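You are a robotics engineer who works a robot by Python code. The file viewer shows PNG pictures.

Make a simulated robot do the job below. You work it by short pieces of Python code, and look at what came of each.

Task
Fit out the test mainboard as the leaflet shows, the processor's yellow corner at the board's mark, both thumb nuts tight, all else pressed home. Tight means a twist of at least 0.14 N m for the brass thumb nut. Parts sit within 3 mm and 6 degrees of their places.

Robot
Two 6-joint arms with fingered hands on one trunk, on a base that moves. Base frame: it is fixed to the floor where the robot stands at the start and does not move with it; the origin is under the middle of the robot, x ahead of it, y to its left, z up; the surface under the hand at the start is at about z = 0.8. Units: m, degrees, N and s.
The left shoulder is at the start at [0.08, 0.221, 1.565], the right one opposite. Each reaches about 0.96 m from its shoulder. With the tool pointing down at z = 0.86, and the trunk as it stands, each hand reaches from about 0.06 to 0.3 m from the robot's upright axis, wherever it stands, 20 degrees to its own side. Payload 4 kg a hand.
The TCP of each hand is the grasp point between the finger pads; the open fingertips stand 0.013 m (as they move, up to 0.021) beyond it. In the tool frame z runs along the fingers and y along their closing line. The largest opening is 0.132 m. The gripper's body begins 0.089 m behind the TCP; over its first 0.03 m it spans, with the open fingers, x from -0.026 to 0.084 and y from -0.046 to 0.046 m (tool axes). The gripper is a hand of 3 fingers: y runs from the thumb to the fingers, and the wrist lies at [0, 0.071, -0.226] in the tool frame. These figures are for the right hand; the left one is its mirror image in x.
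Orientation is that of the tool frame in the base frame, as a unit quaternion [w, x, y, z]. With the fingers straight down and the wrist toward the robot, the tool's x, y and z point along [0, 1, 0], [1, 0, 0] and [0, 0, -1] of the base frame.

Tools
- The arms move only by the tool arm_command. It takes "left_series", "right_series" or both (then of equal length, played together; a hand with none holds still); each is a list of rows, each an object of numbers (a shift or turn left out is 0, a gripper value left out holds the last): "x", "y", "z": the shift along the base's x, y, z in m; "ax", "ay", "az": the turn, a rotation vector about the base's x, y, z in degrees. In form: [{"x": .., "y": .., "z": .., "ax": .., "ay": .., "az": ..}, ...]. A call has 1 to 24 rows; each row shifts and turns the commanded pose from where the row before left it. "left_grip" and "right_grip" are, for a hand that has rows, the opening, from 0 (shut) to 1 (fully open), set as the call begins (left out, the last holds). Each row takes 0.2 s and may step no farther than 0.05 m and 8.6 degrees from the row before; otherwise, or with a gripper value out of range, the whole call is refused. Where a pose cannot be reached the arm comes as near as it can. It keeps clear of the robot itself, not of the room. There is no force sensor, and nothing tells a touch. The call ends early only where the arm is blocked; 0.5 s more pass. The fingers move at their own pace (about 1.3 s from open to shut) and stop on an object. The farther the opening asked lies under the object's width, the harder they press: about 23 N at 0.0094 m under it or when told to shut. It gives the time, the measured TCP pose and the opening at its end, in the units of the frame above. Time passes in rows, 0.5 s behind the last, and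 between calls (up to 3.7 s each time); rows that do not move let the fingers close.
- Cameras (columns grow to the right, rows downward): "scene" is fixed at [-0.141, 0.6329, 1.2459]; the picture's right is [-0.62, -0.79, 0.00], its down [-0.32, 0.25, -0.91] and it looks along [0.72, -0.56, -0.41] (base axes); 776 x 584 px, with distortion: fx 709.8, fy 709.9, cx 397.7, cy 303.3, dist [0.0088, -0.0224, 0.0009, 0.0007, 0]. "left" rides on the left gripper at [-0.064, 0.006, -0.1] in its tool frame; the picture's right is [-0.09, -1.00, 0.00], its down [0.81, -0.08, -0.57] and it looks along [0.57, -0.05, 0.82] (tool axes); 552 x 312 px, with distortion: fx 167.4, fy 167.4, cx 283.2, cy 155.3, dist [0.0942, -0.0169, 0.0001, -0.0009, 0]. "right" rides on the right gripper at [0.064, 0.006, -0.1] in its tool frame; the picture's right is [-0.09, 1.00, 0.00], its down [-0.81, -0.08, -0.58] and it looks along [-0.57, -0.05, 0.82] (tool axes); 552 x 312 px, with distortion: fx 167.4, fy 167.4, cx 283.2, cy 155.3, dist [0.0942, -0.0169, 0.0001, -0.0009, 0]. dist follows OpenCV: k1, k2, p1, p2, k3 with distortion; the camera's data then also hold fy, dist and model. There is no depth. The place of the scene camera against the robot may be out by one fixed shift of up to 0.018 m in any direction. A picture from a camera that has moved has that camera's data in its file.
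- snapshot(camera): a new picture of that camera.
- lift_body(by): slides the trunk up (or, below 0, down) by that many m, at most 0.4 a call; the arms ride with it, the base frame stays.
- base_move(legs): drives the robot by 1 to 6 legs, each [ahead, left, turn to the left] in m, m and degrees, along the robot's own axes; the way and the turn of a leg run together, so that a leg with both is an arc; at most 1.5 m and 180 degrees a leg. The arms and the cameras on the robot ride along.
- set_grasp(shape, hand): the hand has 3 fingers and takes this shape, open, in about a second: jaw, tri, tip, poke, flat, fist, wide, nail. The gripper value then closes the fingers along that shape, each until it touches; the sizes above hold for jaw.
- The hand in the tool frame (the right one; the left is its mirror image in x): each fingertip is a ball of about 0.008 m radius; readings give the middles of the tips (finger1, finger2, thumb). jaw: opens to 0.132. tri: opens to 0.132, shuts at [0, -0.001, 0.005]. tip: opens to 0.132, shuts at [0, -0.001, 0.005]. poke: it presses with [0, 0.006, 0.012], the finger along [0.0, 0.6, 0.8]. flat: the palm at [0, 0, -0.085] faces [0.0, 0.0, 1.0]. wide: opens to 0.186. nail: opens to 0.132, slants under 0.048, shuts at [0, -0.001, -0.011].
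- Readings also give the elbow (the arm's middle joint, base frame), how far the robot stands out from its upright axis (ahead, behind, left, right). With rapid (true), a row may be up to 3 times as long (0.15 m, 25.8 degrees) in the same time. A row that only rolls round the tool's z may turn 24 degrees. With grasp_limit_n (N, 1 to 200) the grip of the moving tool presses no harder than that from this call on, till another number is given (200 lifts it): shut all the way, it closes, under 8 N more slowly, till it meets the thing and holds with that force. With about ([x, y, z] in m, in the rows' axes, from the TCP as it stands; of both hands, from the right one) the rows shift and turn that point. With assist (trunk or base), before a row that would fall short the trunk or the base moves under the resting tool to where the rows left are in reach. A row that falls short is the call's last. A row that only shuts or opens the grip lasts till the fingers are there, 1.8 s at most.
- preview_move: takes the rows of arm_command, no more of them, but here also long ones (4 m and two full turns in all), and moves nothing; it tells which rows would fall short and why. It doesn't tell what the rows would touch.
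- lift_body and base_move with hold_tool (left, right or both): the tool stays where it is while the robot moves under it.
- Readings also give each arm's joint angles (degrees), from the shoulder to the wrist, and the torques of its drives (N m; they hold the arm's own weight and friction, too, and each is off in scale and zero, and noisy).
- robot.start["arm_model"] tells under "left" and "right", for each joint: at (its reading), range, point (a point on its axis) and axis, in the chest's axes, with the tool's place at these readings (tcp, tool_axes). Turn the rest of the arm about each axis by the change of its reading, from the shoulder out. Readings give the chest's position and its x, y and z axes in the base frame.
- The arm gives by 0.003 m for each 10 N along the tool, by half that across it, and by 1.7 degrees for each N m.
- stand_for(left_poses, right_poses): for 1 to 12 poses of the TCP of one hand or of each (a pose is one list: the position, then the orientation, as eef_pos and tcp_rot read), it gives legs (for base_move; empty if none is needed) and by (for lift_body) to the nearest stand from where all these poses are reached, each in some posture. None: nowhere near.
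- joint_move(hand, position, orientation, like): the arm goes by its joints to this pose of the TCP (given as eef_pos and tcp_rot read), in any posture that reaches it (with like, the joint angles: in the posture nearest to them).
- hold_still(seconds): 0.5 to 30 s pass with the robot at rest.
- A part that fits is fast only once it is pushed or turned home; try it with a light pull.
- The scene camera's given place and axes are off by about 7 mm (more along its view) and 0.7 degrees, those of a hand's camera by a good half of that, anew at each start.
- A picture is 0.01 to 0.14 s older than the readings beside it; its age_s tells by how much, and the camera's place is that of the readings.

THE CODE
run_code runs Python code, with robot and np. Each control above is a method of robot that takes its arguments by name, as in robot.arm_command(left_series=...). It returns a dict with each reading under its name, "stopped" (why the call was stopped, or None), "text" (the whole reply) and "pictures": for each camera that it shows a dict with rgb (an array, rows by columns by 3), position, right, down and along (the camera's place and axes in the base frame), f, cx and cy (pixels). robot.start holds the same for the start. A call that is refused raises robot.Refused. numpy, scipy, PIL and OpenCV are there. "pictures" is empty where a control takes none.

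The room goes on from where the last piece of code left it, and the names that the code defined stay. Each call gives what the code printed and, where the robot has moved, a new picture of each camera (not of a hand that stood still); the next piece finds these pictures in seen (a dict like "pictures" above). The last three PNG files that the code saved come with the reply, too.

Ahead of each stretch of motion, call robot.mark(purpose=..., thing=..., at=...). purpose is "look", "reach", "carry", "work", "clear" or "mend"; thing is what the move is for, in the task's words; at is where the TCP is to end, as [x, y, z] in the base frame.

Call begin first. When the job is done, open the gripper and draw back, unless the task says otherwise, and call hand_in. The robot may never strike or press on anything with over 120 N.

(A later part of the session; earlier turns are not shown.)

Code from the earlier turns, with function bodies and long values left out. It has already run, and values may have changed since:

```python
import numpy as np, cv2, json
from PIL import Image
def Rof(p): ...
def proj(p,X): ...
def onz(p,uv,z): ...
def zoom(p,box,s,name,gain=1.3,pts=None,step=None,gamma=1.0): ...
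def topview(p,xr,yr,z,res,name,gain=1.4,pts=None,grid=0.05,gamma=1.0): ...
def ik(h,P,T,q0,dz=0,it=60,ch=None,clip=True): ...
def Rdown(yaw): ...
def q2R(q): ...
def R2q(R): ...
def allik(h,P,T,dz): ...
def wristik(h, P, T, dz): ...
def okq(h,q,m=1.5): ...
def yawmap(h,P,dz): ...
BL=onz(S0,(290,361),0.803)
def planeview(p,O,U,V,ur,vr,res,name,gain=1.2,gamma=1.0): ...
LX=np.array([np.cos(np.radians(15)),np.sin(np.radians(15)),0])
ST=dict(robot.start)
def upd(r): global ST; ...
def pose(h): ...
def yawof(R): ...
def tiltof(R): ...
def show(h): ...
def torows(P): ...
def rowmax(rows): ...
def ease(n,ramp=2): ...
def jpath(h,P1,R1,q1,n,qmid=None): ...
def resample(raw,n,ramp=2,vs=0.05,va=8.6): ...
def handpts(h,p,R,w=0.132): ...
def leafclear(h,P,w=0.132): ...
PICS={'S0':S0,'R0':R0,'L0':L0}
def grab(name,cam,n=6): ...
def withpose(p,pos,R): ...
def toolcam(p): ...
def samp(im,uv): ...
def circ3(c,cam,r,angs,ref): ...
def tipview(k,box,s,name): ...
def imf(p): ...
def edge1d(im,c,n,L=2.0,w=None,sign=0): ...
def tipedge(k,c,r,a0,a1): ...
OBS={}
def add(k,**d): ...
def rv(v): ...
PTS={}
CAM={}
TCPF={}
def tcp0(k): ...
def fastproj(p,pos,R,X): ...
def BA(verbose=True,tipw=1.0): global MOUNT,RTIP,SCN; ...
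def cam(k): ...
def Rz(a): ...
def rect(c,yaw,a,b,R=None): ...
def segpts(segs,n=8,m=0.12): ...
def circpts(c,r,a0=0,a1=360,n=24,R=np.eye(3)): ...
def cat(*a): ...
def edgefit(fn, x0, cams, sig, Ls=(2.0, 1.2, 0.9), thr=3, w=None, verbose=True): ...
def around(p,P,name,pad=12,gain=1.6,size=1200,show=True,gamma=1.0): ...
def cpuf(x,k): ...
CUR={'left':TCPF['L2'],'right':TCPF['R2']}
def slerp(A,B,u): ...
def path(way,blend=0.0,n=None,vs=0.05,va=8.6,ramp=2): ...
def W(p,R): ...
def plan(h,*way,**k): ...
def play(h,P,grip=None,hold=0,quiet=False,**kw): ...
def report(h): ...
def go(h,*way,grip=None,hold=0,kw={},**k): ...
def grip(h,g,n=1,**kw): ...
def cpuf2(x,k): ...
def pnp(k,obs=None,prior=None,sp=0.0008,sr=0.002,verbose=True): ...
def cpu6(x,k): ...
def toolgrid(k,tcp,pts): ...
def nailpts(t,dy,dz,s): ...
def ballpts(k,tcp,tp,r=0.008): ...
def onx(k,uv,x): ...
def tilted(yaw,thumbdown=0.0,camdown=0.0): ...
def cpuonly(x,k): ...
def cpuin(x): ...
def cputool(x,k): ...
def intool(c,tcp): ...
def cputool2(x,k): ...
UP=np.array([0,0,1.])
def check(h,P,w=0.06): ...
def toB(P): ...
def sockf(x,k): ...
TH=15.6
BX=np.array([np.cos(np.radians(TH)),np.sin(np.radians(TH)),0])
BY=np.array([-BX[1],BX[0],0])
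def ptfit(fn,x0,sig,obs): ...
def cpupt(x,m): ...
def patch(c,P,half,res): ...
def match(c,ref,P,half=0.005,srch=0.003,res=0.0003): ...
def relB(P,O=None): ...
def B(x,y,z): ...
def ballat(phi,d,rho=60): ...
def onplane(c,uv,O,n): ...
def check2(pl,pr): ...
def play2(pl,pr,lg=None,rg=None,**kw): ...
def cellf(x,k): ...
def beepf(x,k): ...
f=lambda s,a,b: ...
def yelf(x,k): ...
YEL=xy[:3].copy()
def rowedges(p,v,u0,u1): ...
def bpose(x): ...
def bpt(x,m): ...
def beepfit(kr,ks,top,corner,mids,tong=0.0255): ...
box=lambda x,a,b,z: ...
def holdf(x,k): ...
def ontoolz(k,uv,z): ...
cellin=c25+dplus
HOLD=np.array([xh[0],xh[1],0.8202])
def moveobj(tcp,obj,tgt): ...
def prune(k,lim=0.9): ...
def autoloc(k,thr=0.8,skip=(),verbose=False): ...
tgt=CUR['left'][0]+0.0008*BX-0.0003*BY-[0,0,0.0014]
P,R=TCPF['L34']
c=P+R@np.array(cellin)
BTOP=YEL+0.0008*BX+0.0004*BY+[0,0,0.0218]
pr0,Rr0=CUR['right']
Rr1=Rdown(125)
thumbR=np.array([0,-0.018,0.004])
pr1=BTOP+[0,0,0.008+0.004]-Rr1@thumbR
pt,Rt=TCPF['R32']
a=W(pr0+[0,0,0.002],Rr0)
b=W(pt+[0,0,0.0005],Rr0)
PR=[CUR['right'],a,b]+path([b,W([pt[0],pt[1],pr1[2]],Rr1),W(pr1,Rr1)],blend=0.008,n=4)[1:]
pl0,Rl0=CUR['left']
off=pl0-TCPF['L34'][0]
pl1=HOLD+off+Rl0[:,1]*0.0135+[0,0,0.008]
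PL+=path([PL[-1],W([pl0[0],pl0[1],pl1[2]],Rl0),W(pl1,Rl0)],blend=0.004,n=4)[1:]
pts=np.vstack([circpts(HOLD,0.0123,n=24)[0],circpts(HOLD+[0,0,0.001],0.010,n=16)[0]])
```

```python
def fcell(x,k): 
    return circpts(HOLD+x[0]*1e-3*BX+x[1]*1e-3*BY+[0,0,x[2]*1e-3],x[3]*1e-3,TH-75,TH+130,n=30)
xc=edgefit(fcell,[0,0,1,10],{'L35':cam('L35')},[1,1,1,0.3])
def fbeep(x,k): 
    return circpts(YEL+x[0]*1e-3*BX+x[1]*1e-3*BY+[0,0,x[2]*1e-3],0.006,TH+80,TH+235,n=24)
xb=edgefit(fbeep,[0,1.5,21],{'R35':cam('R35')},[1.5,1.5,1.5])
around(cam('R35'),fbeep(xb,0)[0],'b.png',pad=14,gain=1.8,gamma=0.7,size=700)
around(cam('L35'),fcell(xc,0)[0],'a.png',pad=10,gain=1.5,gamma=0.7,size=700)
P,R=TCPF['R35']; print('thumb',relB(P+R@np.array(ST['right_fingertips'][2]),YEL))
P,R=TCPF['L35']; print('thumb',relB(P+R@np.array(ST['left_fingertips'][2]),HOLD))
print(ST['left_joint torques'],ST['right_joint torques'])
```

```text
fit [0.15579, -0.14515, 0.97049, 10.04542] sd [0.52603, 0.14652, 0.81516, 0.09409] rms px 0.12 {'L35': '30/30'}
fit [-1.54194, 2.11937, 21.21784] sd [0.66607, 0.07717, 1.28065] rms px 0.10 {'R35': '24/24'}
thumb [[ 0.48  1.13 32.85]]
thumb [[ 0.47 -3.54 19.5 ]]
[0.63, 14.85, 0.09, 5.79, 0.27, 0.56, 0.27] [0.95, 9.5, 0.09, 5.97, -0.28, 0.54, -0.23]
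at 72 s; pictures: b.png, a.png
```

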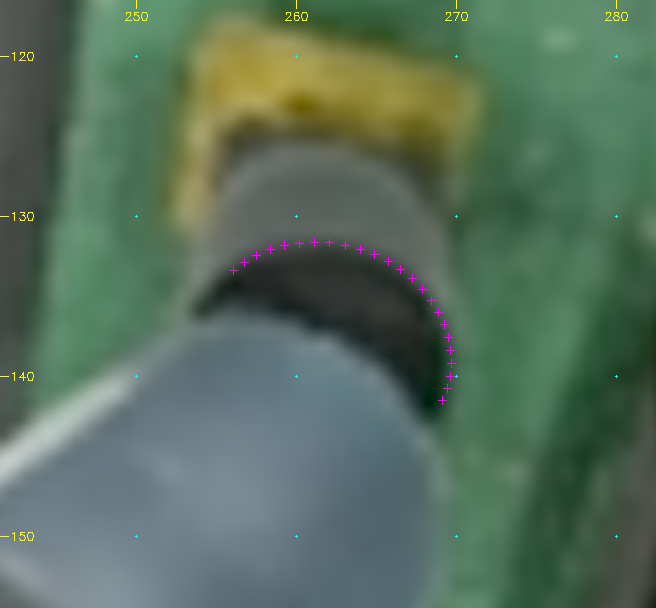

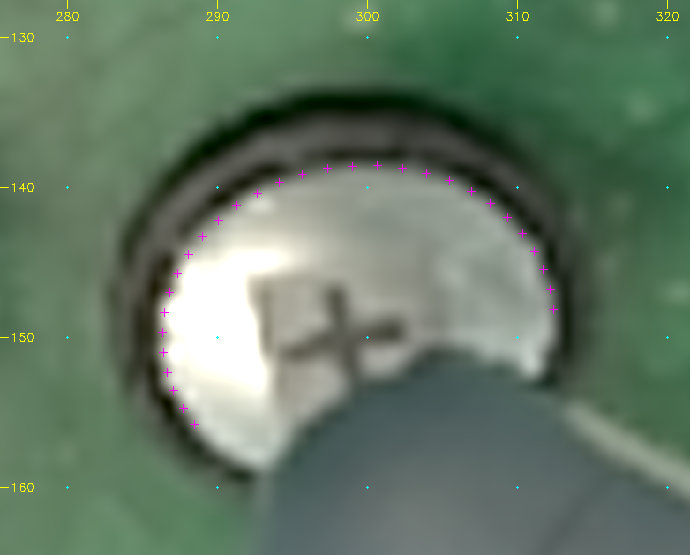

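```python
CUR['left']=TCPF['L35']; CUR['right']=TCPF['R35']
Rl=tilted(105.6,10); nailT=np.array([0,-0.0135,-0.0015])
print((Rl@np.array([0,-0.0135,0]))[2])
ct=HOLD+[0,0,0.001]
PL=[CUR['left']]+[W(ct+[0,0,z]-R_@nailT,R_) for z,R_ in ((0.005,tilted(105.6,5)),(0.002,Rl),(-0.001,Rl),(-0.004,Rl),(-0.0065,Rl))]
Rr=CUR['right'][1]; th=np.array(ST['right_fingertips'][2])
PR=[CUR['right']]+[W(YEL+1e-3*(x*BX+y*BY+z*UP)-Rr@th,Rr) for x,y,z in ((-1.2,2,30.8),(-1.2,1.8,28.5),(-0.3,0.4,26),(0.2,-0.3,23),(0.2,-0.3,20))]
check2(PL,PR)
robot.mark(purpose='work',thing='press the coin cell and the beeper home',at=PL[-1][0].tolist())
play2(PL,PR)
grab('L36','left',12); grab('R36','right',12); grab('S36','scene',20)
autoloc('L36',skip=('yel','hold_c')); autoloc('R36',skip=('yel',))
print(ST['left_fingertips'],ST['right_fingertips'])
print(ST['left_joint torques'],ST['right_joint torques'])
P,R=TCPF['R36']; print('thumb',relB(P+R@np.array(ST['right_fingertips'][2]),YEL))
P,R=TCPF['L36']; print('thumb',relB(P+R@np.array(ST['left_fingertips'][2]),HOLD))
pts=np.vstack([circpts(HOLD,0.0123,n=24)[0],circpts(HOLD+[0,0,0.001],0.010,n=16)[0]])
around(cam('L36'),pts,'a.png',pad=20,gain=1.5,gamma=0.7,size=800)
around(cam('R36'),[YEL,BTOP],'b.png',pad=26,gain=1.8,gamma=0.7,size=900)
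zoom(cam('S36'),(570,245,612,287),24,'c.png',gain=1.8,gamma=0.6,pts=proj(cam('S36'),[YEL+[0,0,z] for z in (0,0.01,0.02,0.024)]))
```

```text
-0.00234425039850356
5 [0.003 5.   ] [0.003 0.   ] (np.float64(0.046), np.float64(0.196)) (np.float64(0.177), np.float64(0.35))
hands apart 0.056
every row is in reach
left t=73.2 p=[ 0.5726 -0.073   0.8211] err(mm)=[-0.1 -3.4  5.5] yaw=105.48 tilt=[-2.47  9.69] w=0.0157 q=[-28.6, 28.7, 0.0, 56.0, 23.3, -64.7, 127.7] stop=None
   > left joints allow a turn about the tool's z of: [50.0, -30.0]
   > right joints allow a turn about the tool's z of: [60.0, -40.0]
right t=73.2 p=[ 0.5045 -0.2631  0.8559] err(mm)=[ 0.2 -0.7  8.4] yaw=124.80 tilt=[ 0.61 -0.41] w=0.0186 q=[-2.6, 0.2, 0.0, 99.5, -34.2, -77.4, -121.3] stop=None
   > left joints allow a turn about the tool's z of: [50.0, -30.0]
   > right joints allow a turn about the tool's z of: [60.0, -40.0]
L36 tcp [ 0.573  -0.072   0.8209] vs reading [-0.1  0.1 -0.4] yaw 105.59 [-2.6   9.56] n 12 rms 0.24
R36 tcp [ 0.5053 -0.2635  0.8551] vs reading [ 0.1 -0.1 -0.8] yaw 124.93 [ 0.75 -0.54] n 9 rms 0.23
[[-0.0123, 0.0155, -0.01], [0.0117, 0.0158, -0.0097], [-0.0001, -0.0148, -0.013]] [[0.0123, 0.0167, 0.0052], [-0.0118, 0.0163, 0.0052], [-0.0001, -0.0154, 0.0034]]
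[2.36, 10.55, 0.05, 3.18, -0.55, 0.37, 0.06] [-0.04, 2.91, 0.15, 0.8, 1.45, -0.83, -0.16]
thumb [[ 0.83  0.36 28.13]]
thumb [[-0.26 -5.68 10.93]]
at 73 s; pictures: scene, right, left, a.png, b.png, c.png
```

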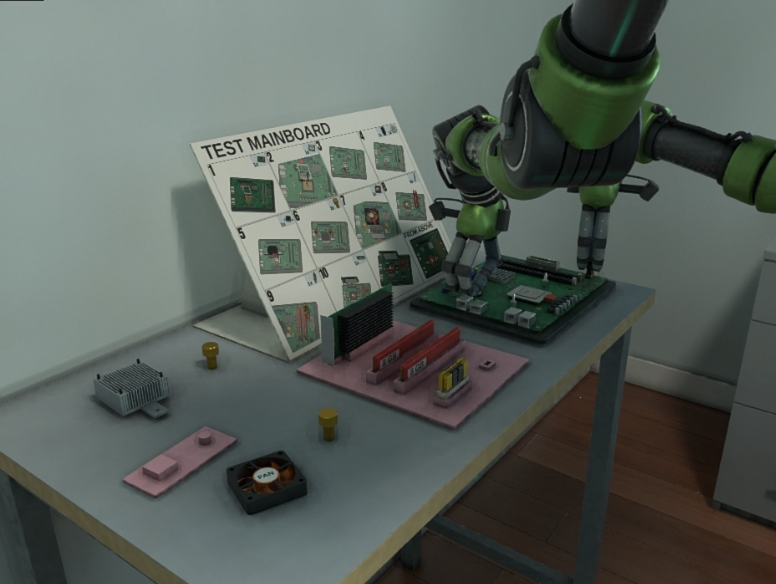

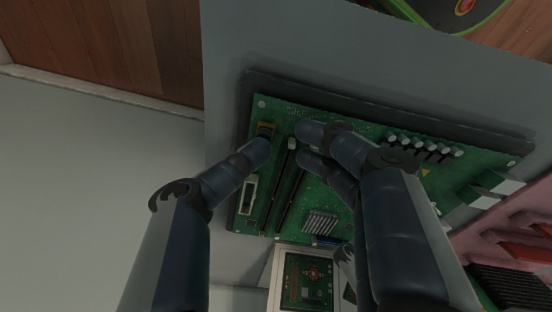

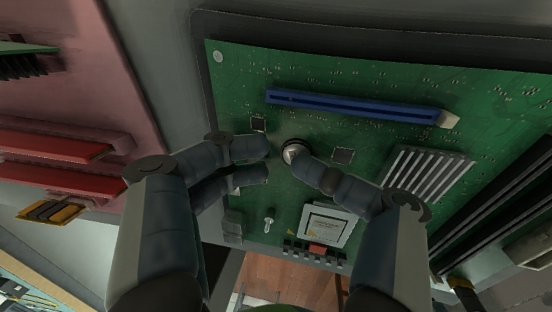

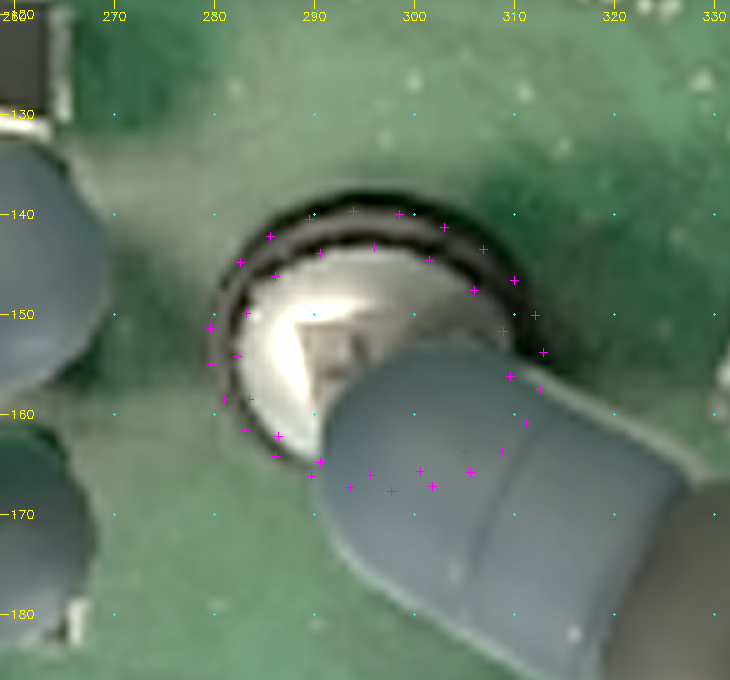

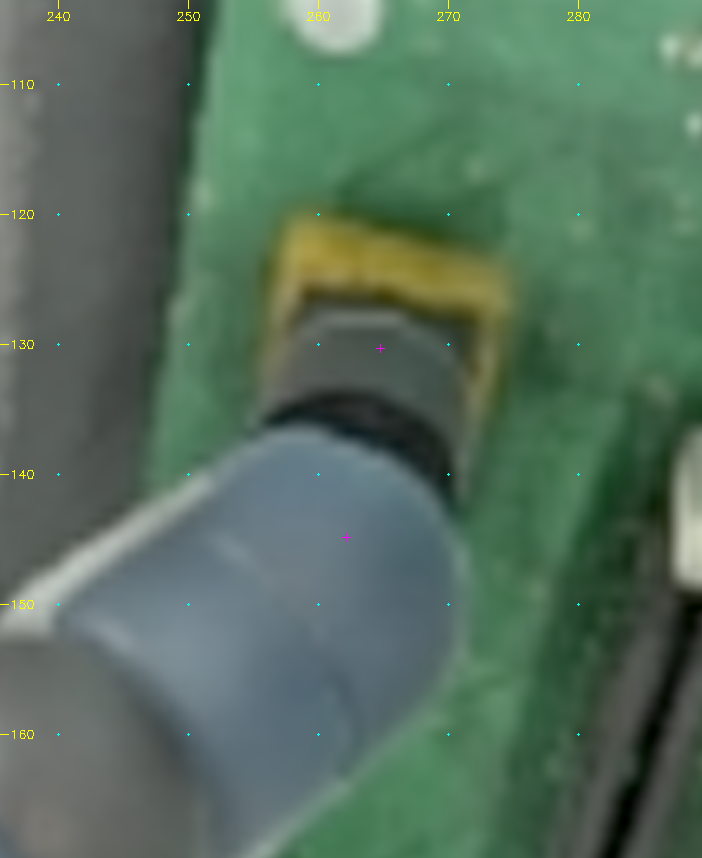

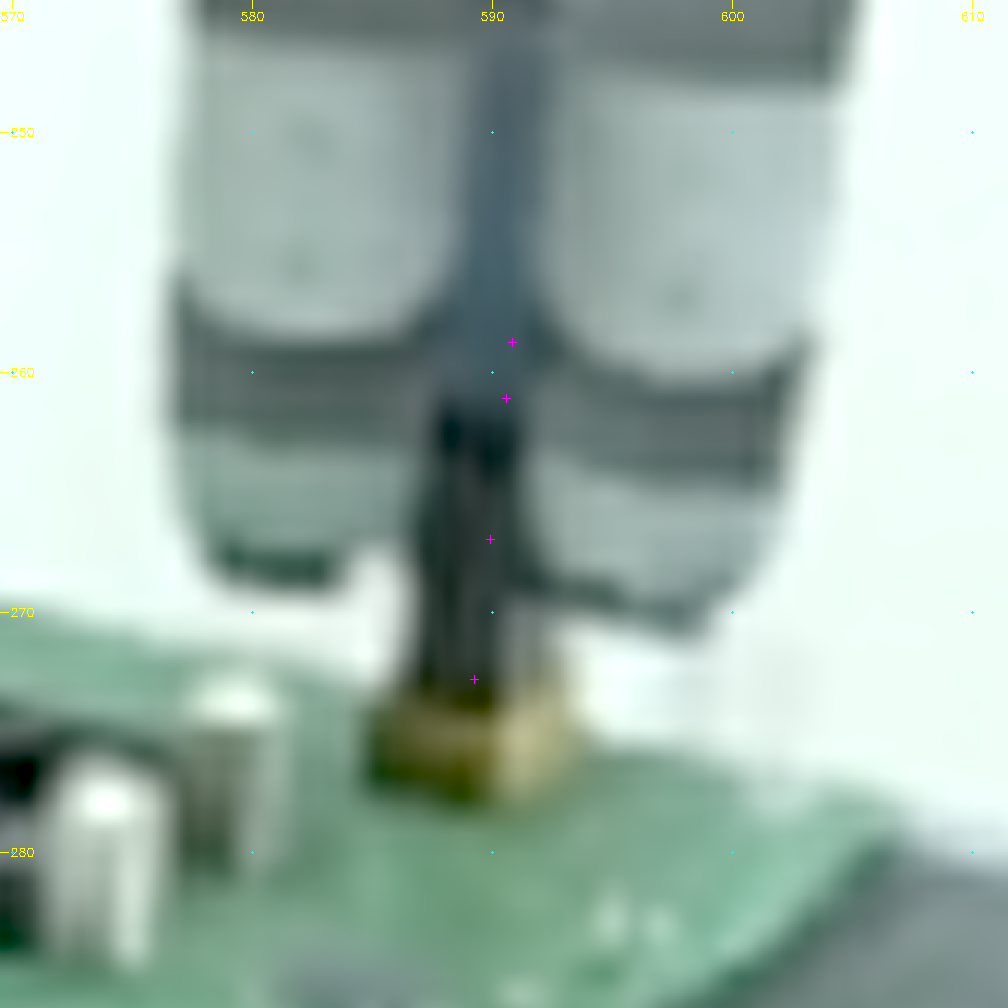

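```python
def fcell(x,k): 
    return circpts(HOLD+x[0]*1e-3*BX+x[1]*1e-3*BY+[0,0,x[2]*1e-3],x[3]*1e-3,TH-55,TH+125,n=30)
for k in ('L35','L36'):
    edgefit(fcell,[0,0,1,10.04],{k:cam(k)},[0.01,1,2,0.01])
    # ring outer lower edge as local reference
    edgefit(lambda x,k_: circpts(HOLD+x[0]*1e-3*BX+x[1]*1e-3*BY+[0,0,-0.0037],0.0123,TH-50,TH+50,n=20),[0,0],{k:cam(k)},[1,1],Ls=(1.2,0.9))
def fbeep(x,k): 
    return circpts(YEL+x[0]*1e-3*BX+x[1]*1e-3*BY+[0,0,x[2]*1e-3],0.006,TH+110,TH+225,n=24)
xb=edgefit(fbeep,[0,0,20],{'R36':cam('R36')},[0.01,1.5,3])
around(cam('R36'),np.vstack([fbeep(xb,0)[0][::3],[YEL+sx*0.003*BX+sy*0.0055*BY for sx in(-1,1) for sy in(-1,1)]]),'b.png',pad=10,gain=2.2,gamma=0.7,size=800)
o1=topview(cam('L35'),(HOLD[0]-0.02,HOLD[0]+0.02),(HOLD[1]-0.02,HOLD[1]+0.02),HOLD[2],0.00007,None,gamma=0.7,grid=0.01)
o2=topview(cam('L36'),(HOLD[0]-0.02,HOLD[0]+0.02),(HOLD[1]-0.02,HOLD[1]+0.02),HOLD[2],0.00007,None,gamma=0.7,grid=0.01)
Image.fromarray(np.hstack([o1,o2])).save('a.png')
```

```text
fit [7e-05, -0.17303, 0.66318, 10.04035] sd [0.01, 0.05802, 0.10834, 0.00992] rms px 0.12 {'L35': '30/30'}
fit [-0.28606, 0.03264] sd [0.05703, 0.10061] rms px 0.10 {'L35': '20/20'}
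fit [0.00013, -0.2025, 1.13047, 10.04097] sd [0.01, 0.05915, 0.10403, 0.01001] rms px 0.19 {'L36': '30/30'}
fit [-0.28321, -0.04072] sd [0.05531, 0.09434] rms px 0.10 {'L36': '20/20'}
fit [-0.00012, -0.76024, 22.0668] sd [0.01, 0.15461, 0.17398] rms px 0.39 {'R36': '24/24'}
at 73 s; pictures: b.png, a.png
```

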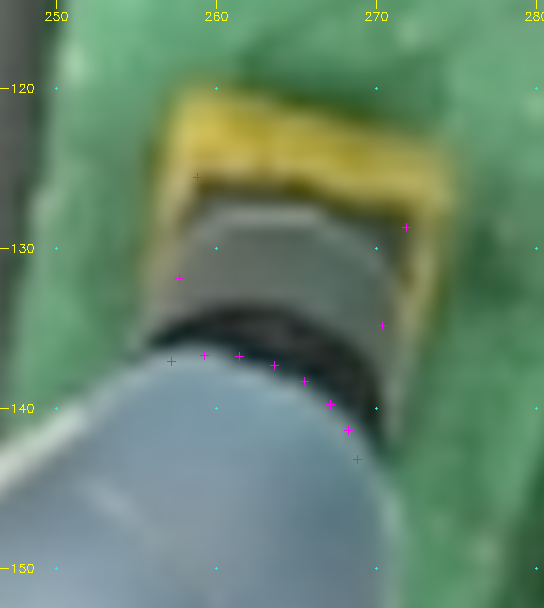

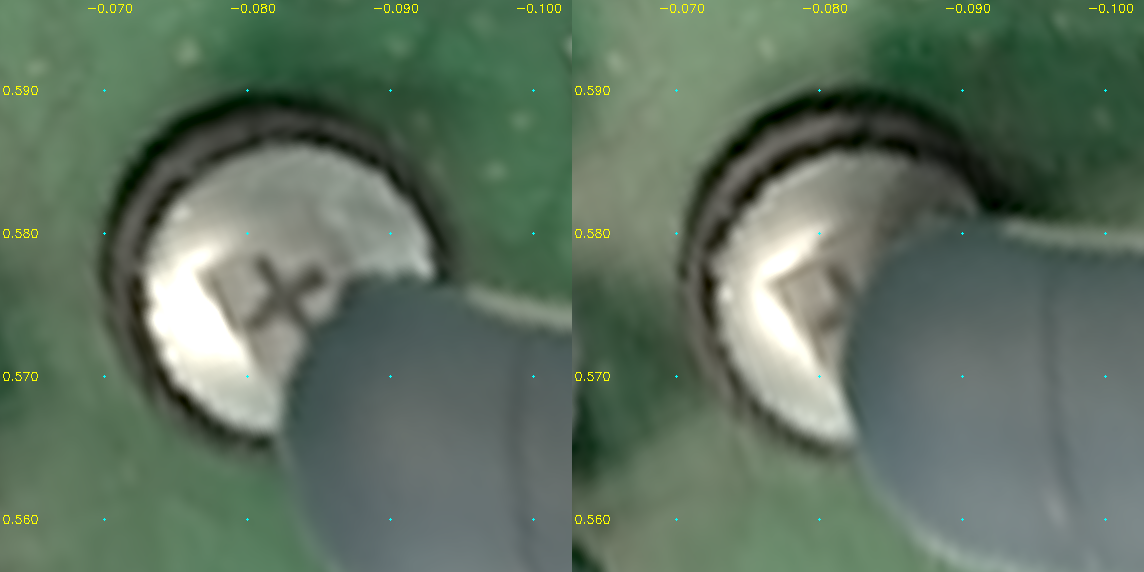

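```python
xb=edgefit(fbeep,[0,0,18.3],{'R36':cam('R36')},[0.01,1.5,3],Ls=(1.0,0.9))
PL=[CUR['left']]+[W(CUR['left'][0]+[0,0,-z]+CUR['left'][1][:,1]*[1,1,0]*(-0.1*z),CUR['left'][1]) for z in (0.004,0.008)]
PR=[CUR['right']]+[W(CUR['right'][0]+[0,0,-z],CUR['right'][1]) for z in (0.002,0.004)]
robot.mark(purpose='work',thing='press the coin cell and the beeper home',at=PL[-1][0].tolist())
play2(PL,PR)
grab('L37','left',12); grab('R37','right',12); grab('S37','scene',20)
autoloc('L37',skip=('yel','hold_c')); autoloc('R37',skip=('yel',))
print(ST['left_fingertips'],ST['right_fingertips'])
print(ST['left_joint torques'],ST['right_joint torques'])
P,R=TCPF['R37']; print('thumb',relB(P+R@np.array(ST['right_fingertips'][2]),YEL))
P,R=TCPF['L37']; print('thumb',relB(P+R@np.array(ST['left_fingertips'][2]),HOLD), relB(P+R@np.array(ST['left_fingertips'][0]),HOLD))
xb=edgefit(fbeep,[0,0,18.3],{'R37':cam('R37')},[0.01,1.5,3],Ls=(1.0,0.9))
k='L37'; edgefit(fcell,[0,0,0.5,10.04],{k:cam(k)},[0.01,1,2,0.01])
around(cam('R37'),np.vstack([fbeep(xb,0)[0][::3],[YEL+sx*0.003*BX+sy*0.0055*BY for sx in(-1,1) for sy in(-1,1)]]),'b.png',pad=10,gain=2.2,gamma=0.7,size=800)
o1=topview(cam('L36'),(HOLD[0]-0.02,HOLD[0]+0.02),(HOLD[1]-0.02,HOLD[1]+0.02),HOLD[2],0.00007,None,gamma=0.7,grid=0.01)
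o2=topview(cam('L37'),(HOLD[0]-0.02,HOLD[0]+0.02),(HOLD[1]-0.02,HOLD[1]+0.02),HOLD[2],0.00007,None,gamma=0.7,grid=0.01)
Image.fromarray(np.hstack([o1,o2])).save('a.png')
```

```text
fit [-5e-05, 0.13179, 16.71617] sd [0.01, 0.08051, 0.10332] rms px 0.10 {'R36': '24/24'}
left t=74.3 p=[ 0.5729 -0.0748  0.819 ] err(mm)=[ 0.  -4.4 11.4] yaw=105.49 tilt=[-2.05  9.17] w=0.0159 q=[-28.6, 29.2, 0.0, 54.8, 23.8, -63.7, 127.1] stop=None
   > left joints allow a turn about the tool's z of: [40.0, -30.0]
   > right joints allow a turn about the tool's z of: [60.0, -40.0]
right t=74.3 p=[ 0.5049 -0.262   0.8573] err(mm)=[ 0.6  0.4 13.8] yaw=124.91 tilt=[ 0.93 -0.67] w=0.0172 q=[-2.8, 0.2, 0.0, 99.3, -34.6, -77.1, -120.9] stop=None
   > left joints allow a turn about the tool's z of: [40.0, -30.0]
   > right joints allow a turn about the tool's z of: [60.0, -40.0]
L37 tcp [ 0.5734 -0.0735  0.8191] vs reading [ 0.2  0.7 -0.2] yaw 105.59 [-2.26  9.14] n 13 rms 0.33
R37 tcp [ 0.5046 -0.2627  0.8561] vs reading [ 0.  -0.5 -0.8] yaw 124.91 [ 1.   -0.72] n 8 rms 0.31
[[-0.0123, 0.0155, -0.01], [0.0117, 0.0158, -0.0097], [0.0003, -0.0136, -0.0149]] [[0.0123, 0.0167, 0.0052], [-0.0118, 0.0163, 0.0052], [0.0, -0.0175, 0.0046]]
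[3.0, 5.18, 0.26, -0.55, -1.15, 0.44, 0.0] [-0.82, -0.97, 0.07, -1.44, 2.45, -1.07, -0.09]
thumb [[ 0.98 -0.82 27.96]]
thumb [[-0.69 -6.25 11.35]] [[11.94 23.24 11.36]]
fit [-8e-05, 0.05006, 16.98073] sd [0.01, 0.0855, 0.10682] rms px 0.11 {'R37': '24/24'}
fit [0.0002, -0.05338, 1.04395, 10.04152] sd [0.01, 0.05989, 0.10691, 0.01011] rms px 0.20 {'L37': '30/30'}
at 74 s; pictures: scene, b.png, a.png
```

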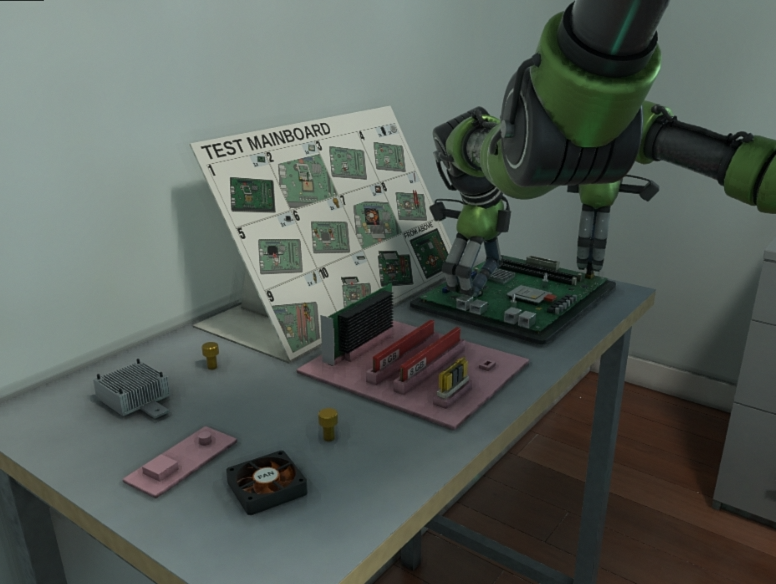

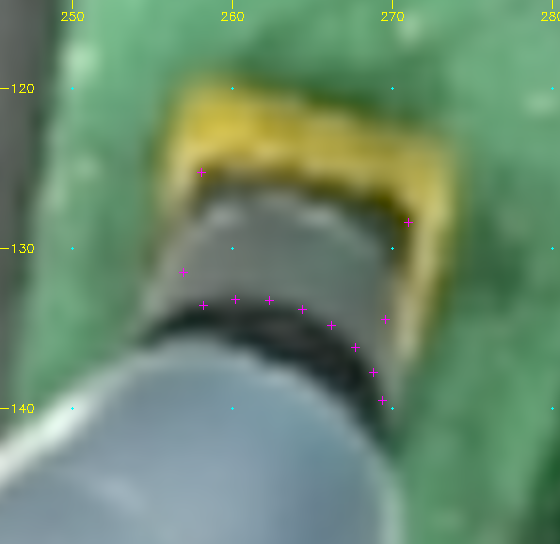

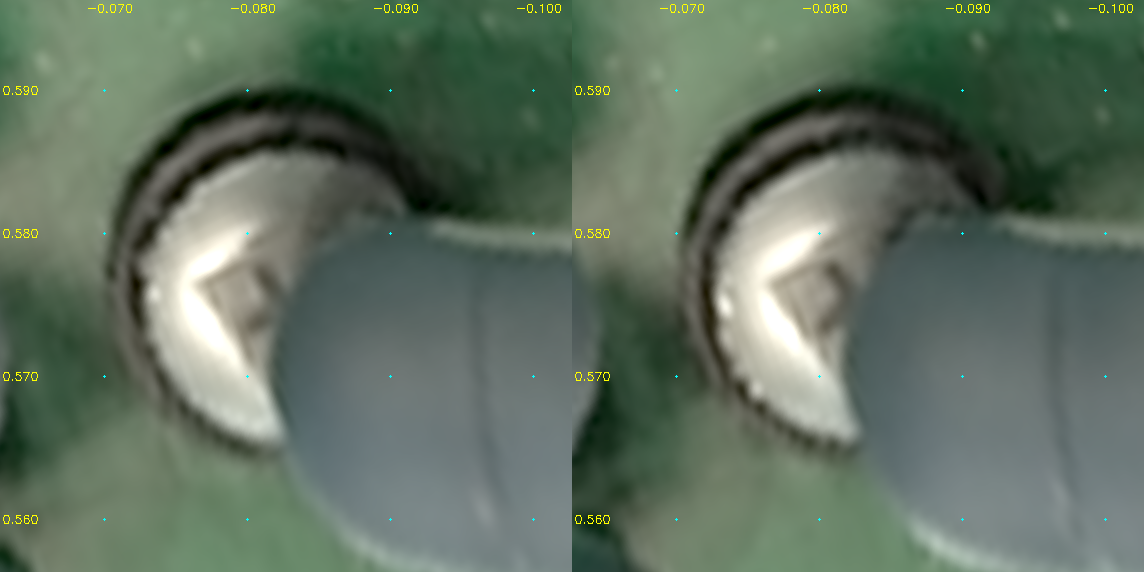

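```python
print(''.join('%-1s'%(str(y//15%10)) for y in range(0,360,15)))
for dz in (-0.05,-0.13,-0.2):
    print(dz)
    for nm,P in (('sink',[0.6195,0.4254,0.823]),('sock',B(0,0,28)),('sock hi',B(0,0,80)),('studL',B(0,51.6,44)),('studR',B(0,-51.7,44)),('nut1',[0.408,0.29,0.833]),('nut2',[0.63,0.32,0.833]),('fan',[0.375,0.38,0.815])):
        print(yawmap('left',np.array(P),dz),nm)
print({n:(PTS[n].round(4).tolist(),list(OBS[n].keys())) for n in ('hs_hole','hs_hole2','pinA','pinB','pinC','pinD','stud1','stud2')})
print([ (j['range']) for j in robot.start['arm_model']['left']['joints']] if 'joints' in robot.start['arm_model']['left'] else robot.start['arm_model']['left'])
zoom(cam('S37'),(85,350,180,425),12,'a.png',gain=1.5,gamma=0.8)
zoom(cam('S37'),(195,330,345,450),8,'b.png',gain=1.5,gamma=0.8)
```

```text
012345678901234567890123
-0.05
..........++++----...... sink
....++++++------........ sock
..+++++++.--------...... sock hi
++++++++++----------.... studL
.....++++.----.......... studR
....+++++++++.--------.. nut1
.......++++++.-----..... nut2
.....+++++++++.--------- fan
-0.13
......+++++++.-------... sink
+++++++++.----------.... sock
..+++++++.--------...... sock hi
..++++++++.-------...... studL
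..+++++++.-------....... studR
......+++++++.-------... nut1
....+++++++++.---------. nut2
.......+++++++.-------.. fan
-0.2
.-+..++++++++.---------. sink
..+++++++.--------...... sock
...++++++.-------....... sock hi
...+++++++.------....... studL
+++++++++.---------..... studR
.......++++++.------.... nut1
.....++++++++.-------... nut2
........++++++.------... fan
{'hs_hole': ([0.5675, 0.4158, 0.8068], ['S0', 'L0', 'L2', 'L1']), 'hs_hole2': ([0.6704, 0.4348, 0.8068], ['L0', 'L2', 'L1']), 'pinA': ([0.6487, 0.4052, 0.8313], ['S0', 'L0', 'L2']), 'pinB': ([0.5992, 0.3959, 0.8315], ['S0', 'L0', 'L2']), 'pinC': ([0.5901, 0.4453, 0.8312], ['S0', 'L0', 'L2', 'L1']), 'pinD': ([0.6393, 0.4545, 0.8316], ['S0', 'L0', 'L2', 'L1']), 'stud1': ([0.5018, -0.0881, 0.8395], ['S0', 'R0', 'L14', 'R24']), 'stud2': ([0.5294, -0.1877, 0.8393], ['S0', 'R0', 'R2', 'L14', 'L15'])}
{'at': [17.23, 14.88, 0.0, 90.46, -13.47, -114.81, -18.52], 'range': [[-107.0, 107.0], [-66.0, 124.0], [0.0, 0.0], [2.0, 147.0], [-164.0, 164.0], [-115.0, 115.0], [-172.0, 172.0]], 'point': [[0.0745, 0.22, 0.1041], [0.0748, 0.22, 0.0005], [0.1028, 0.2286, -0.1081], [0.203, 0.2596, -0.3517], [0.3134, 0.2938, -0.359], [0.5274, 0.3602, -0.2968], [0.5118, 0.3709, -0.3642]], 'axis': [[-0.0033, -0.0005, 1.0], [0.2962, -0.9551, 0.0005], [0.0, 0.0, 0.0], [0.2962, -0.9551, 0.0005], [-0.9202, -0.2855, -0.2677], [0.3476, -0.9105, -0.224], [0.223, -0.1518, 0.9629]], 'slides': [False, False, False, False, False, False, False], 'tcp': [0.5672, 0.4002, -0.5263], 'tool_axes': [[-0.0403, 0.9855, 0.1646], [0.8894, -0.0397, 0.4553], [0.4553, 0.1648, -0.875]]}
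at 74 s; pictures: a.png, b.png
```

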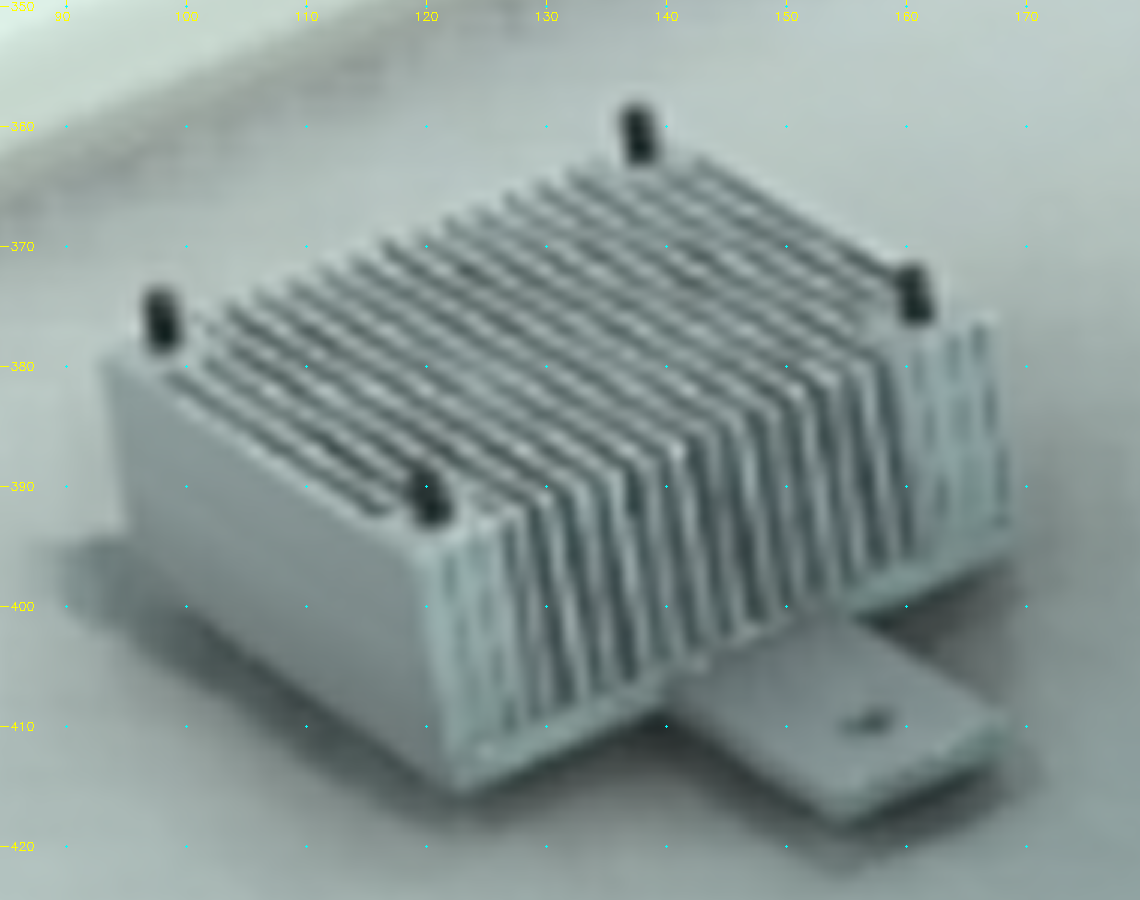

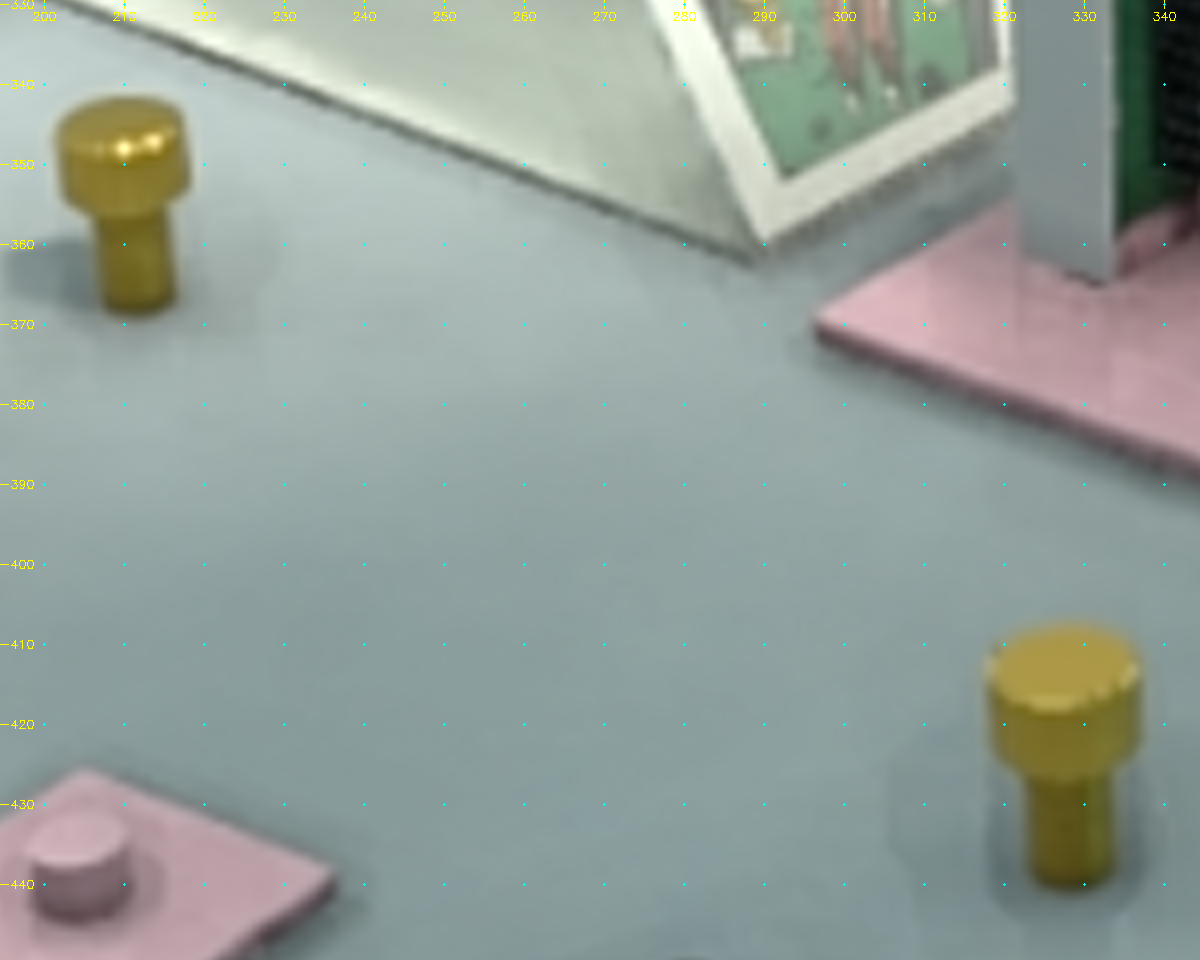

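```python
def sweep(h,P,yaws,dz,q0=None,R0=None):
    q=np.array(ST[h+'_joint angles'] if q0 is None else q0,float)
    for y in yaws:
        q2,e=ik(h,np.array(P),Rdown(y) if R0 is None else R0(y),q,dz,it=60,clip=False)
        print(y,np.round(q2,0),'%.4f'%e,okq(h,q2))
        if e<1e-3: q=q2
for nm,P in (('sock',B(0,0,28)),('sock hi',B(0,0,70)),('studL',B(0,51.6,44)),('studR',B(0,-51.7,44))):
    print(nm); sweep('left',P,[105,135,150,120,90,60,45,30,15,0,-15,-30],-0.13)
```

```text
sock
105 [-35.  20.   0.  72.  28. -63. 134.] 0.0000 True
135 [-39.  18.   0.  76.   5. -54. 172.] 0.0000 False
150 [-41.  18.   0.  76.  -9. -54. 193.] 0.0000 False
120 [-37.  18.   0.  75.  18. -57. 152.] 0.0000 True
90 [-34.  23.   0.  69.  35. -70. 118.] 0.0000 True
60 [-32.  29.   0.  58.  40. -86.  90.] 0.0000 True
45 [-32.  33.   0.  51.  39. -94.  77.] 0.0000 True
30 [ -33.   38.    0.   43.   36. -100.   63.] 0.0000 True
15 [ -34.   43.    0.   34.   30. -104.   49.] 0.0000 True
0 [ -35.   49.    0.   22.   23. -104.   34.] 0.0000 True
-15 [-37.  62.   0.  -5.  14. -95.  18.] 0.0053 False
-30 [ -38.   50.    0.   22.    6. -111.    9.] 0.0121 True
sock hi
105 [-35.  20.   0.  79.  26. -69. 137.] 0.0000 True
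135 [-39.  18.   0.  83.   5. -61. 173.] 0.0000 False
150 [-41.  18.   0.  83.  -8. -61. 192.] 0.0000 False
120 [-37.  19.   0.  82.  17. -64. 154.] 0.0000 True
90 [-34.  22.   0.  76.  34. -76. 122.] 0.0000 True
60 [-32.  29.   0.  66.  40. -92.  95.] 0.0000 True
45 [ -32.   32.    0.   60.   40. -100.   82.] 0.0000 True
30 [ -33.   36.    0.   54.   37. -107.   69.] 0.0000 True
15 [ -34.   40.    0.   47.   32. -112.   55.] 0.0000 True
0 [ -35.   43.    0.   41.   25. -116.   40.] 0.0000 False
-15 [ -37.   46.    0.   36.   16. -119.   25.] 0.0000 False
-30 [ -38.   48.    0.   32.    6. -119.   10.] 0.0000 False
studL
105 [-31.  14.   0.  84.  29. -69. 133.] 0.0000 True
135 [-35.  11.   0.  88.   8. -59. 168.] 0.0000 True
150 [-37.  11.   0.  88.  -5. -59. 188.] 0.0000 False
120 [-33.  12.   0.  86.  19. -63. 149.] 0.0000 True
90 [-30.  16.   0.  81.  35. -77. 118.] 0.0000 True
60 [-29.  22.   0.  72.  40. -94.  92.] 0.0000 True
45 [ -29.   25.    0.   67.   39. -102.   79.] 0.0000 True
30 [ -30.   29.    0.   62.   36. -109.   66.] 0.0000 True
15 [ -31.   32.    0.   57.   31. -115.   52.] 0.0000 False
0 [ -32.   34.    0.   53.   23. -120.   38.] 0.0000 False
-15 [ -34.   36.    0.   49.   14. -123.   23.] 0.0000 False
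-30 [ -36.   37.    0.   48.    4. -124.    7.] 0.0000 False
studR
105 [-38.  27.   0.  64.  26. -60. 136.] 0.0000 True
135 [-42.  25.   0.  67.   2. -53. 176.] 0.0000 False
150 [-44.  25.   0.  67. -11. -54. 197.] 0.0000 False
120 [-40.  26.   0.  66.  16. -55. 155.] 0.0000 True
90 [-37.  30.   0.  60.  34. -67. 120.] 0.0000 True
60 [-36.  38.   0.  46.  40. -82.  90.] 0.0000 True
45 [-36.  43.   0.  36.  39. -88.  76.] 0.0000 True
30 [-36.  55.   0.  13.  36. -87.  58.] 0.0000 True
15 [-37.  56.   0.  13.  30. -95.  47.] 0.0230 True
0 [ -38.   56.    0.   13.   23. -101.   36.] 0.0338 True
-15 [ -40.   57.    0.   13.   15. -106.   23.] 0.0415 True
-30 [ -41.   57.    0.   13.    7. -108.   11.] 0.0458 True
at 74 s; pictures: none, as the robot has not moved
```

```python
HS=np.array([0.6192,0.4253,0.828]); HY=10.45
pl,Rl=CUR['left']; pr,Rr=CUR['right']
tl=TCPF['L37'][0]; tr=TCPF['R37'][0]
endL=W([HS[0],HS[1],0.875],HY+90)
PL=[CUR['left'],W(tl+[0,0.002,0.002],Rl)]
PL+=path([PL[-1],W([0.568,-0.065,0.875],105),W([0.545,0.02,0.93],104),W([0.55,0.25,0.93],102),W([0.61,0.40,0.905],HY+90),endL],blend=0.04,n=17)[1:]
park=W(B(-5,-235,75),168)
PR=[CUR['right'],W(tr+[0,0,0.002],Rr)]
PR+=path([PR[-1],W(tr+[0,-0.002,0.03],128),park],blend=0.02,n=9)[1:]
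PR+=[PR[-1]]*(len(PL)-len(PR))
check2(PL,PR)
```

```text
18 [0.039 4.487] [0.019 6.31 ] (np.float64(0.032), np.float64(0.021)) (np.float64(0.175), np.float64(0.306))
hands apart 0.058
right hand would fall short: row 8, 9, 10 (row 8: joint 6 at its end (1 is at the shoulder); short by 0.006 m and 2.0 degrees; the last pose is in reach with the trunk moved by 0.1 m; with assist the robot looks for a place from which the rows are in reach)
at 74 s; pictures: scene
```

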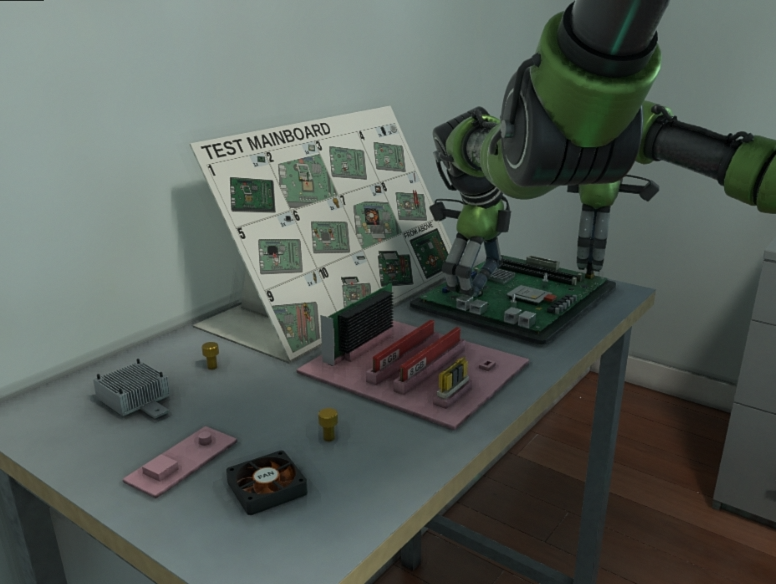

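```python
zoom(cam('S37'),(0,290,260,420),5,'a.png',gain=1.3)
print(onz(cam('S37'),[(0,402),(100,363),(185,329)],0.80))
print(BL,LX)
park=W(B(-5,-235,75),146)
PR=[CUR['right'],W(tr+[0,0,0.002],Rr)]
PR+=path([PR[-1],W(tr+[0,-0.002,0.03],126),park],blend=0.02,n=8)[1:]
PR+=[PR[-1]]*(len(PL)-len(PR))
check2(PL,PR)
print([ (round(leafclear('left',[w],0.088)[0],3),round(leafclear('left',[w],0.088)[1],3)) for w in PL])
```

```text
[[0.7085 0.5502 0.8   ]
 [0.7346 0.4283 0.8   ]
 [0.7644 0.3016 0.8   ]]
[0.5851 0.2416 0.803 ] [0.9659 0.2588 0.    ]
18 [0.039 4.487] [0.024 4.093] (np.float64(0.032), np.float64(0.021)) (np.float64(0.175), np.float64(0.309))
hands apart 0.056
every row is in reach
[(np.float64(0.042), np.float64(0.197)), (np.float64(0.049), np.float64(0.197)), (np.float64(0.057), np.float64(0.198)), (np.float64(0.072), np.float64(0.199)), (np.float64(0.089), np.float64(0.201)), (np.float64(0.1), np.float64(0.201)), (np.float64(0.106), np.float64(0.198)), (np.float64(0.101), np.float64(0.189)), (np.float64(0.092), np.float64(0.178)), (np.float64(0.082), np.float64(0.167)), (np.float64(0.072), np.float64(0.156)), (np.float64(0.066), np.float64(0.144)), (np.float64(0.053), np.float64(0.129)), (np.float64(0.032), np.float64(0.108)), (np.float64(0.023), np.float64(0.084)), (np.float64(0.049), np.float64(0.061)), (np.float64(0.078), np.float64(0.039)), (np.float64(0.098), np.float64(0.026)), (np.float64(0.108), np.float64(0.021))]
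at 74 s; pictures: scene, a.png
```

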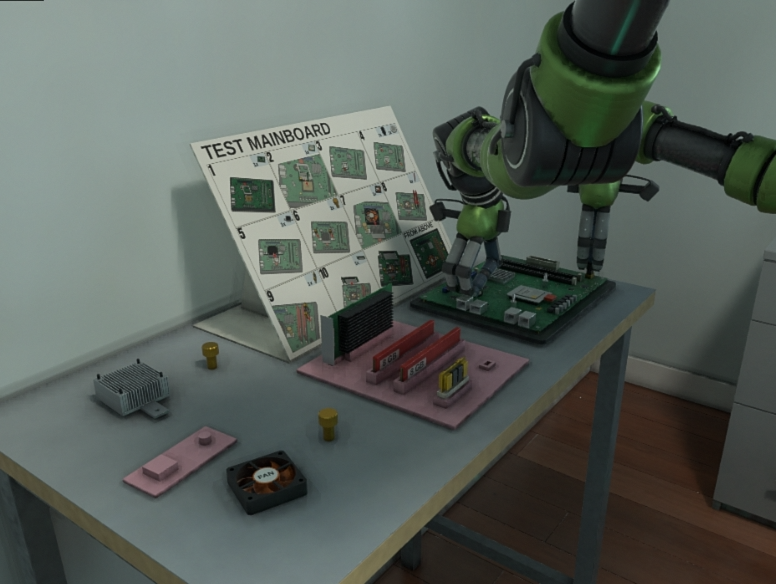

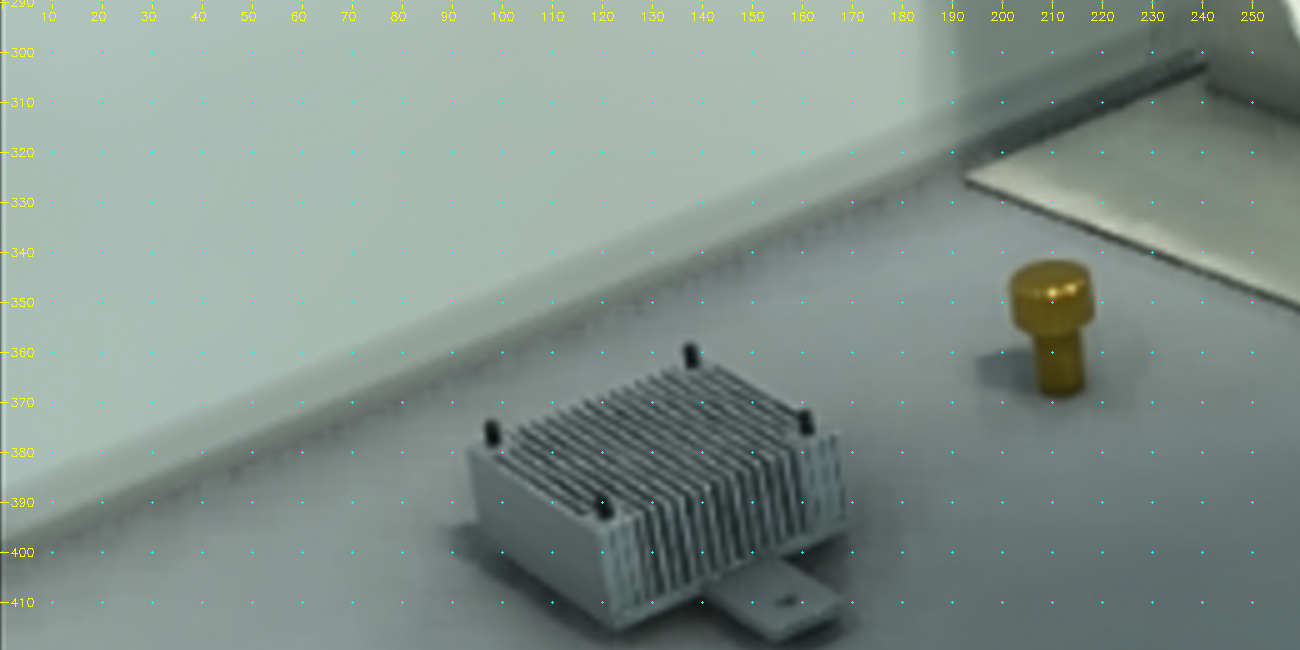

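```python
PL=[CUR['left'],W(tl+[0,0.002,0.002],Rl)]
PL+=path([PL[-1],W([0.568,-0.065,0.875],105),W([0.54,0.02,0.925],104),W([0.535,0.27,0.925],102),W([0.605,0.405,0.905],HY+90),endL],blend=0.04,n=17)[1:]
check2(PL,PR)
robot.mark(purpose='reach',thing='heat sink',at=[HS[0],HS[1],0.8215])
play2(PL[:4],PR[:4]) if False else None
play2(PL,PR,lg=0.088/0.132)
grab('L38','left',10); grab('R38','right',10); grab('S38','scene',16)
autoloc('R38',skip=('yel',))
zoom(cam('L38'),(180,60,400,230),5,'a.png',gain=1.4,pts=proj(cam('L38'),[PTS[n] for n in ('hs_hole','hs_hole2','pinA','pinB','pinC','pinD')]))
zoom(cam('S38'),(470,240,620,340),8,'b.png',gain=1.6,gamma=0.8)
```

```text
18 [0.04  4.534] [0.024 4.093] (np.float64(0.042), np.float64(0.021)) (np.float64(0.175), np.float64(0.309))
hands apart 0.056
every row is in reach
left t=79.3 p=[0.6194 0.4237 0.8762] err(mm)=[ 0.2 -1.6  1.2] yaw=100.33 tilt=[0.07 0.47] w=0.0886 q=[27.4, 35.2, 0.0, 53.3, 38.3, -99.4, 75.5] stop=None
   > left joints allow a turn about the tool's z of: [60.0, -90.0]
   > right joints allow a turn about the tool's z of: [90.0, -10.0]
right t=79.3 p=[ 0.5726 -0.3643  0.8955] err(mm)=[-1.3  1.3  0.6] yaw=145.69 tilt=[0. 0.] w=0.0174 q=[13.6, 10.2, 0.0, 94.5, -14.3, -67.1, -158.3] stop=None
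   > left joints allow a turn about the tool's z of: [60.0, -90.0]
   > right joints allow a turn about the tool's z of: [90.0, -10.0]
R38 tcp [ 0.5736 -0.3652  0.8955] vs reading [ 1.3 -0.5 -0.4] yaw 145.74 [ 0.11 -0.07] n 7 rms 0.24
at 79 s; pictures: scene, right, left, a.png, b.png
```

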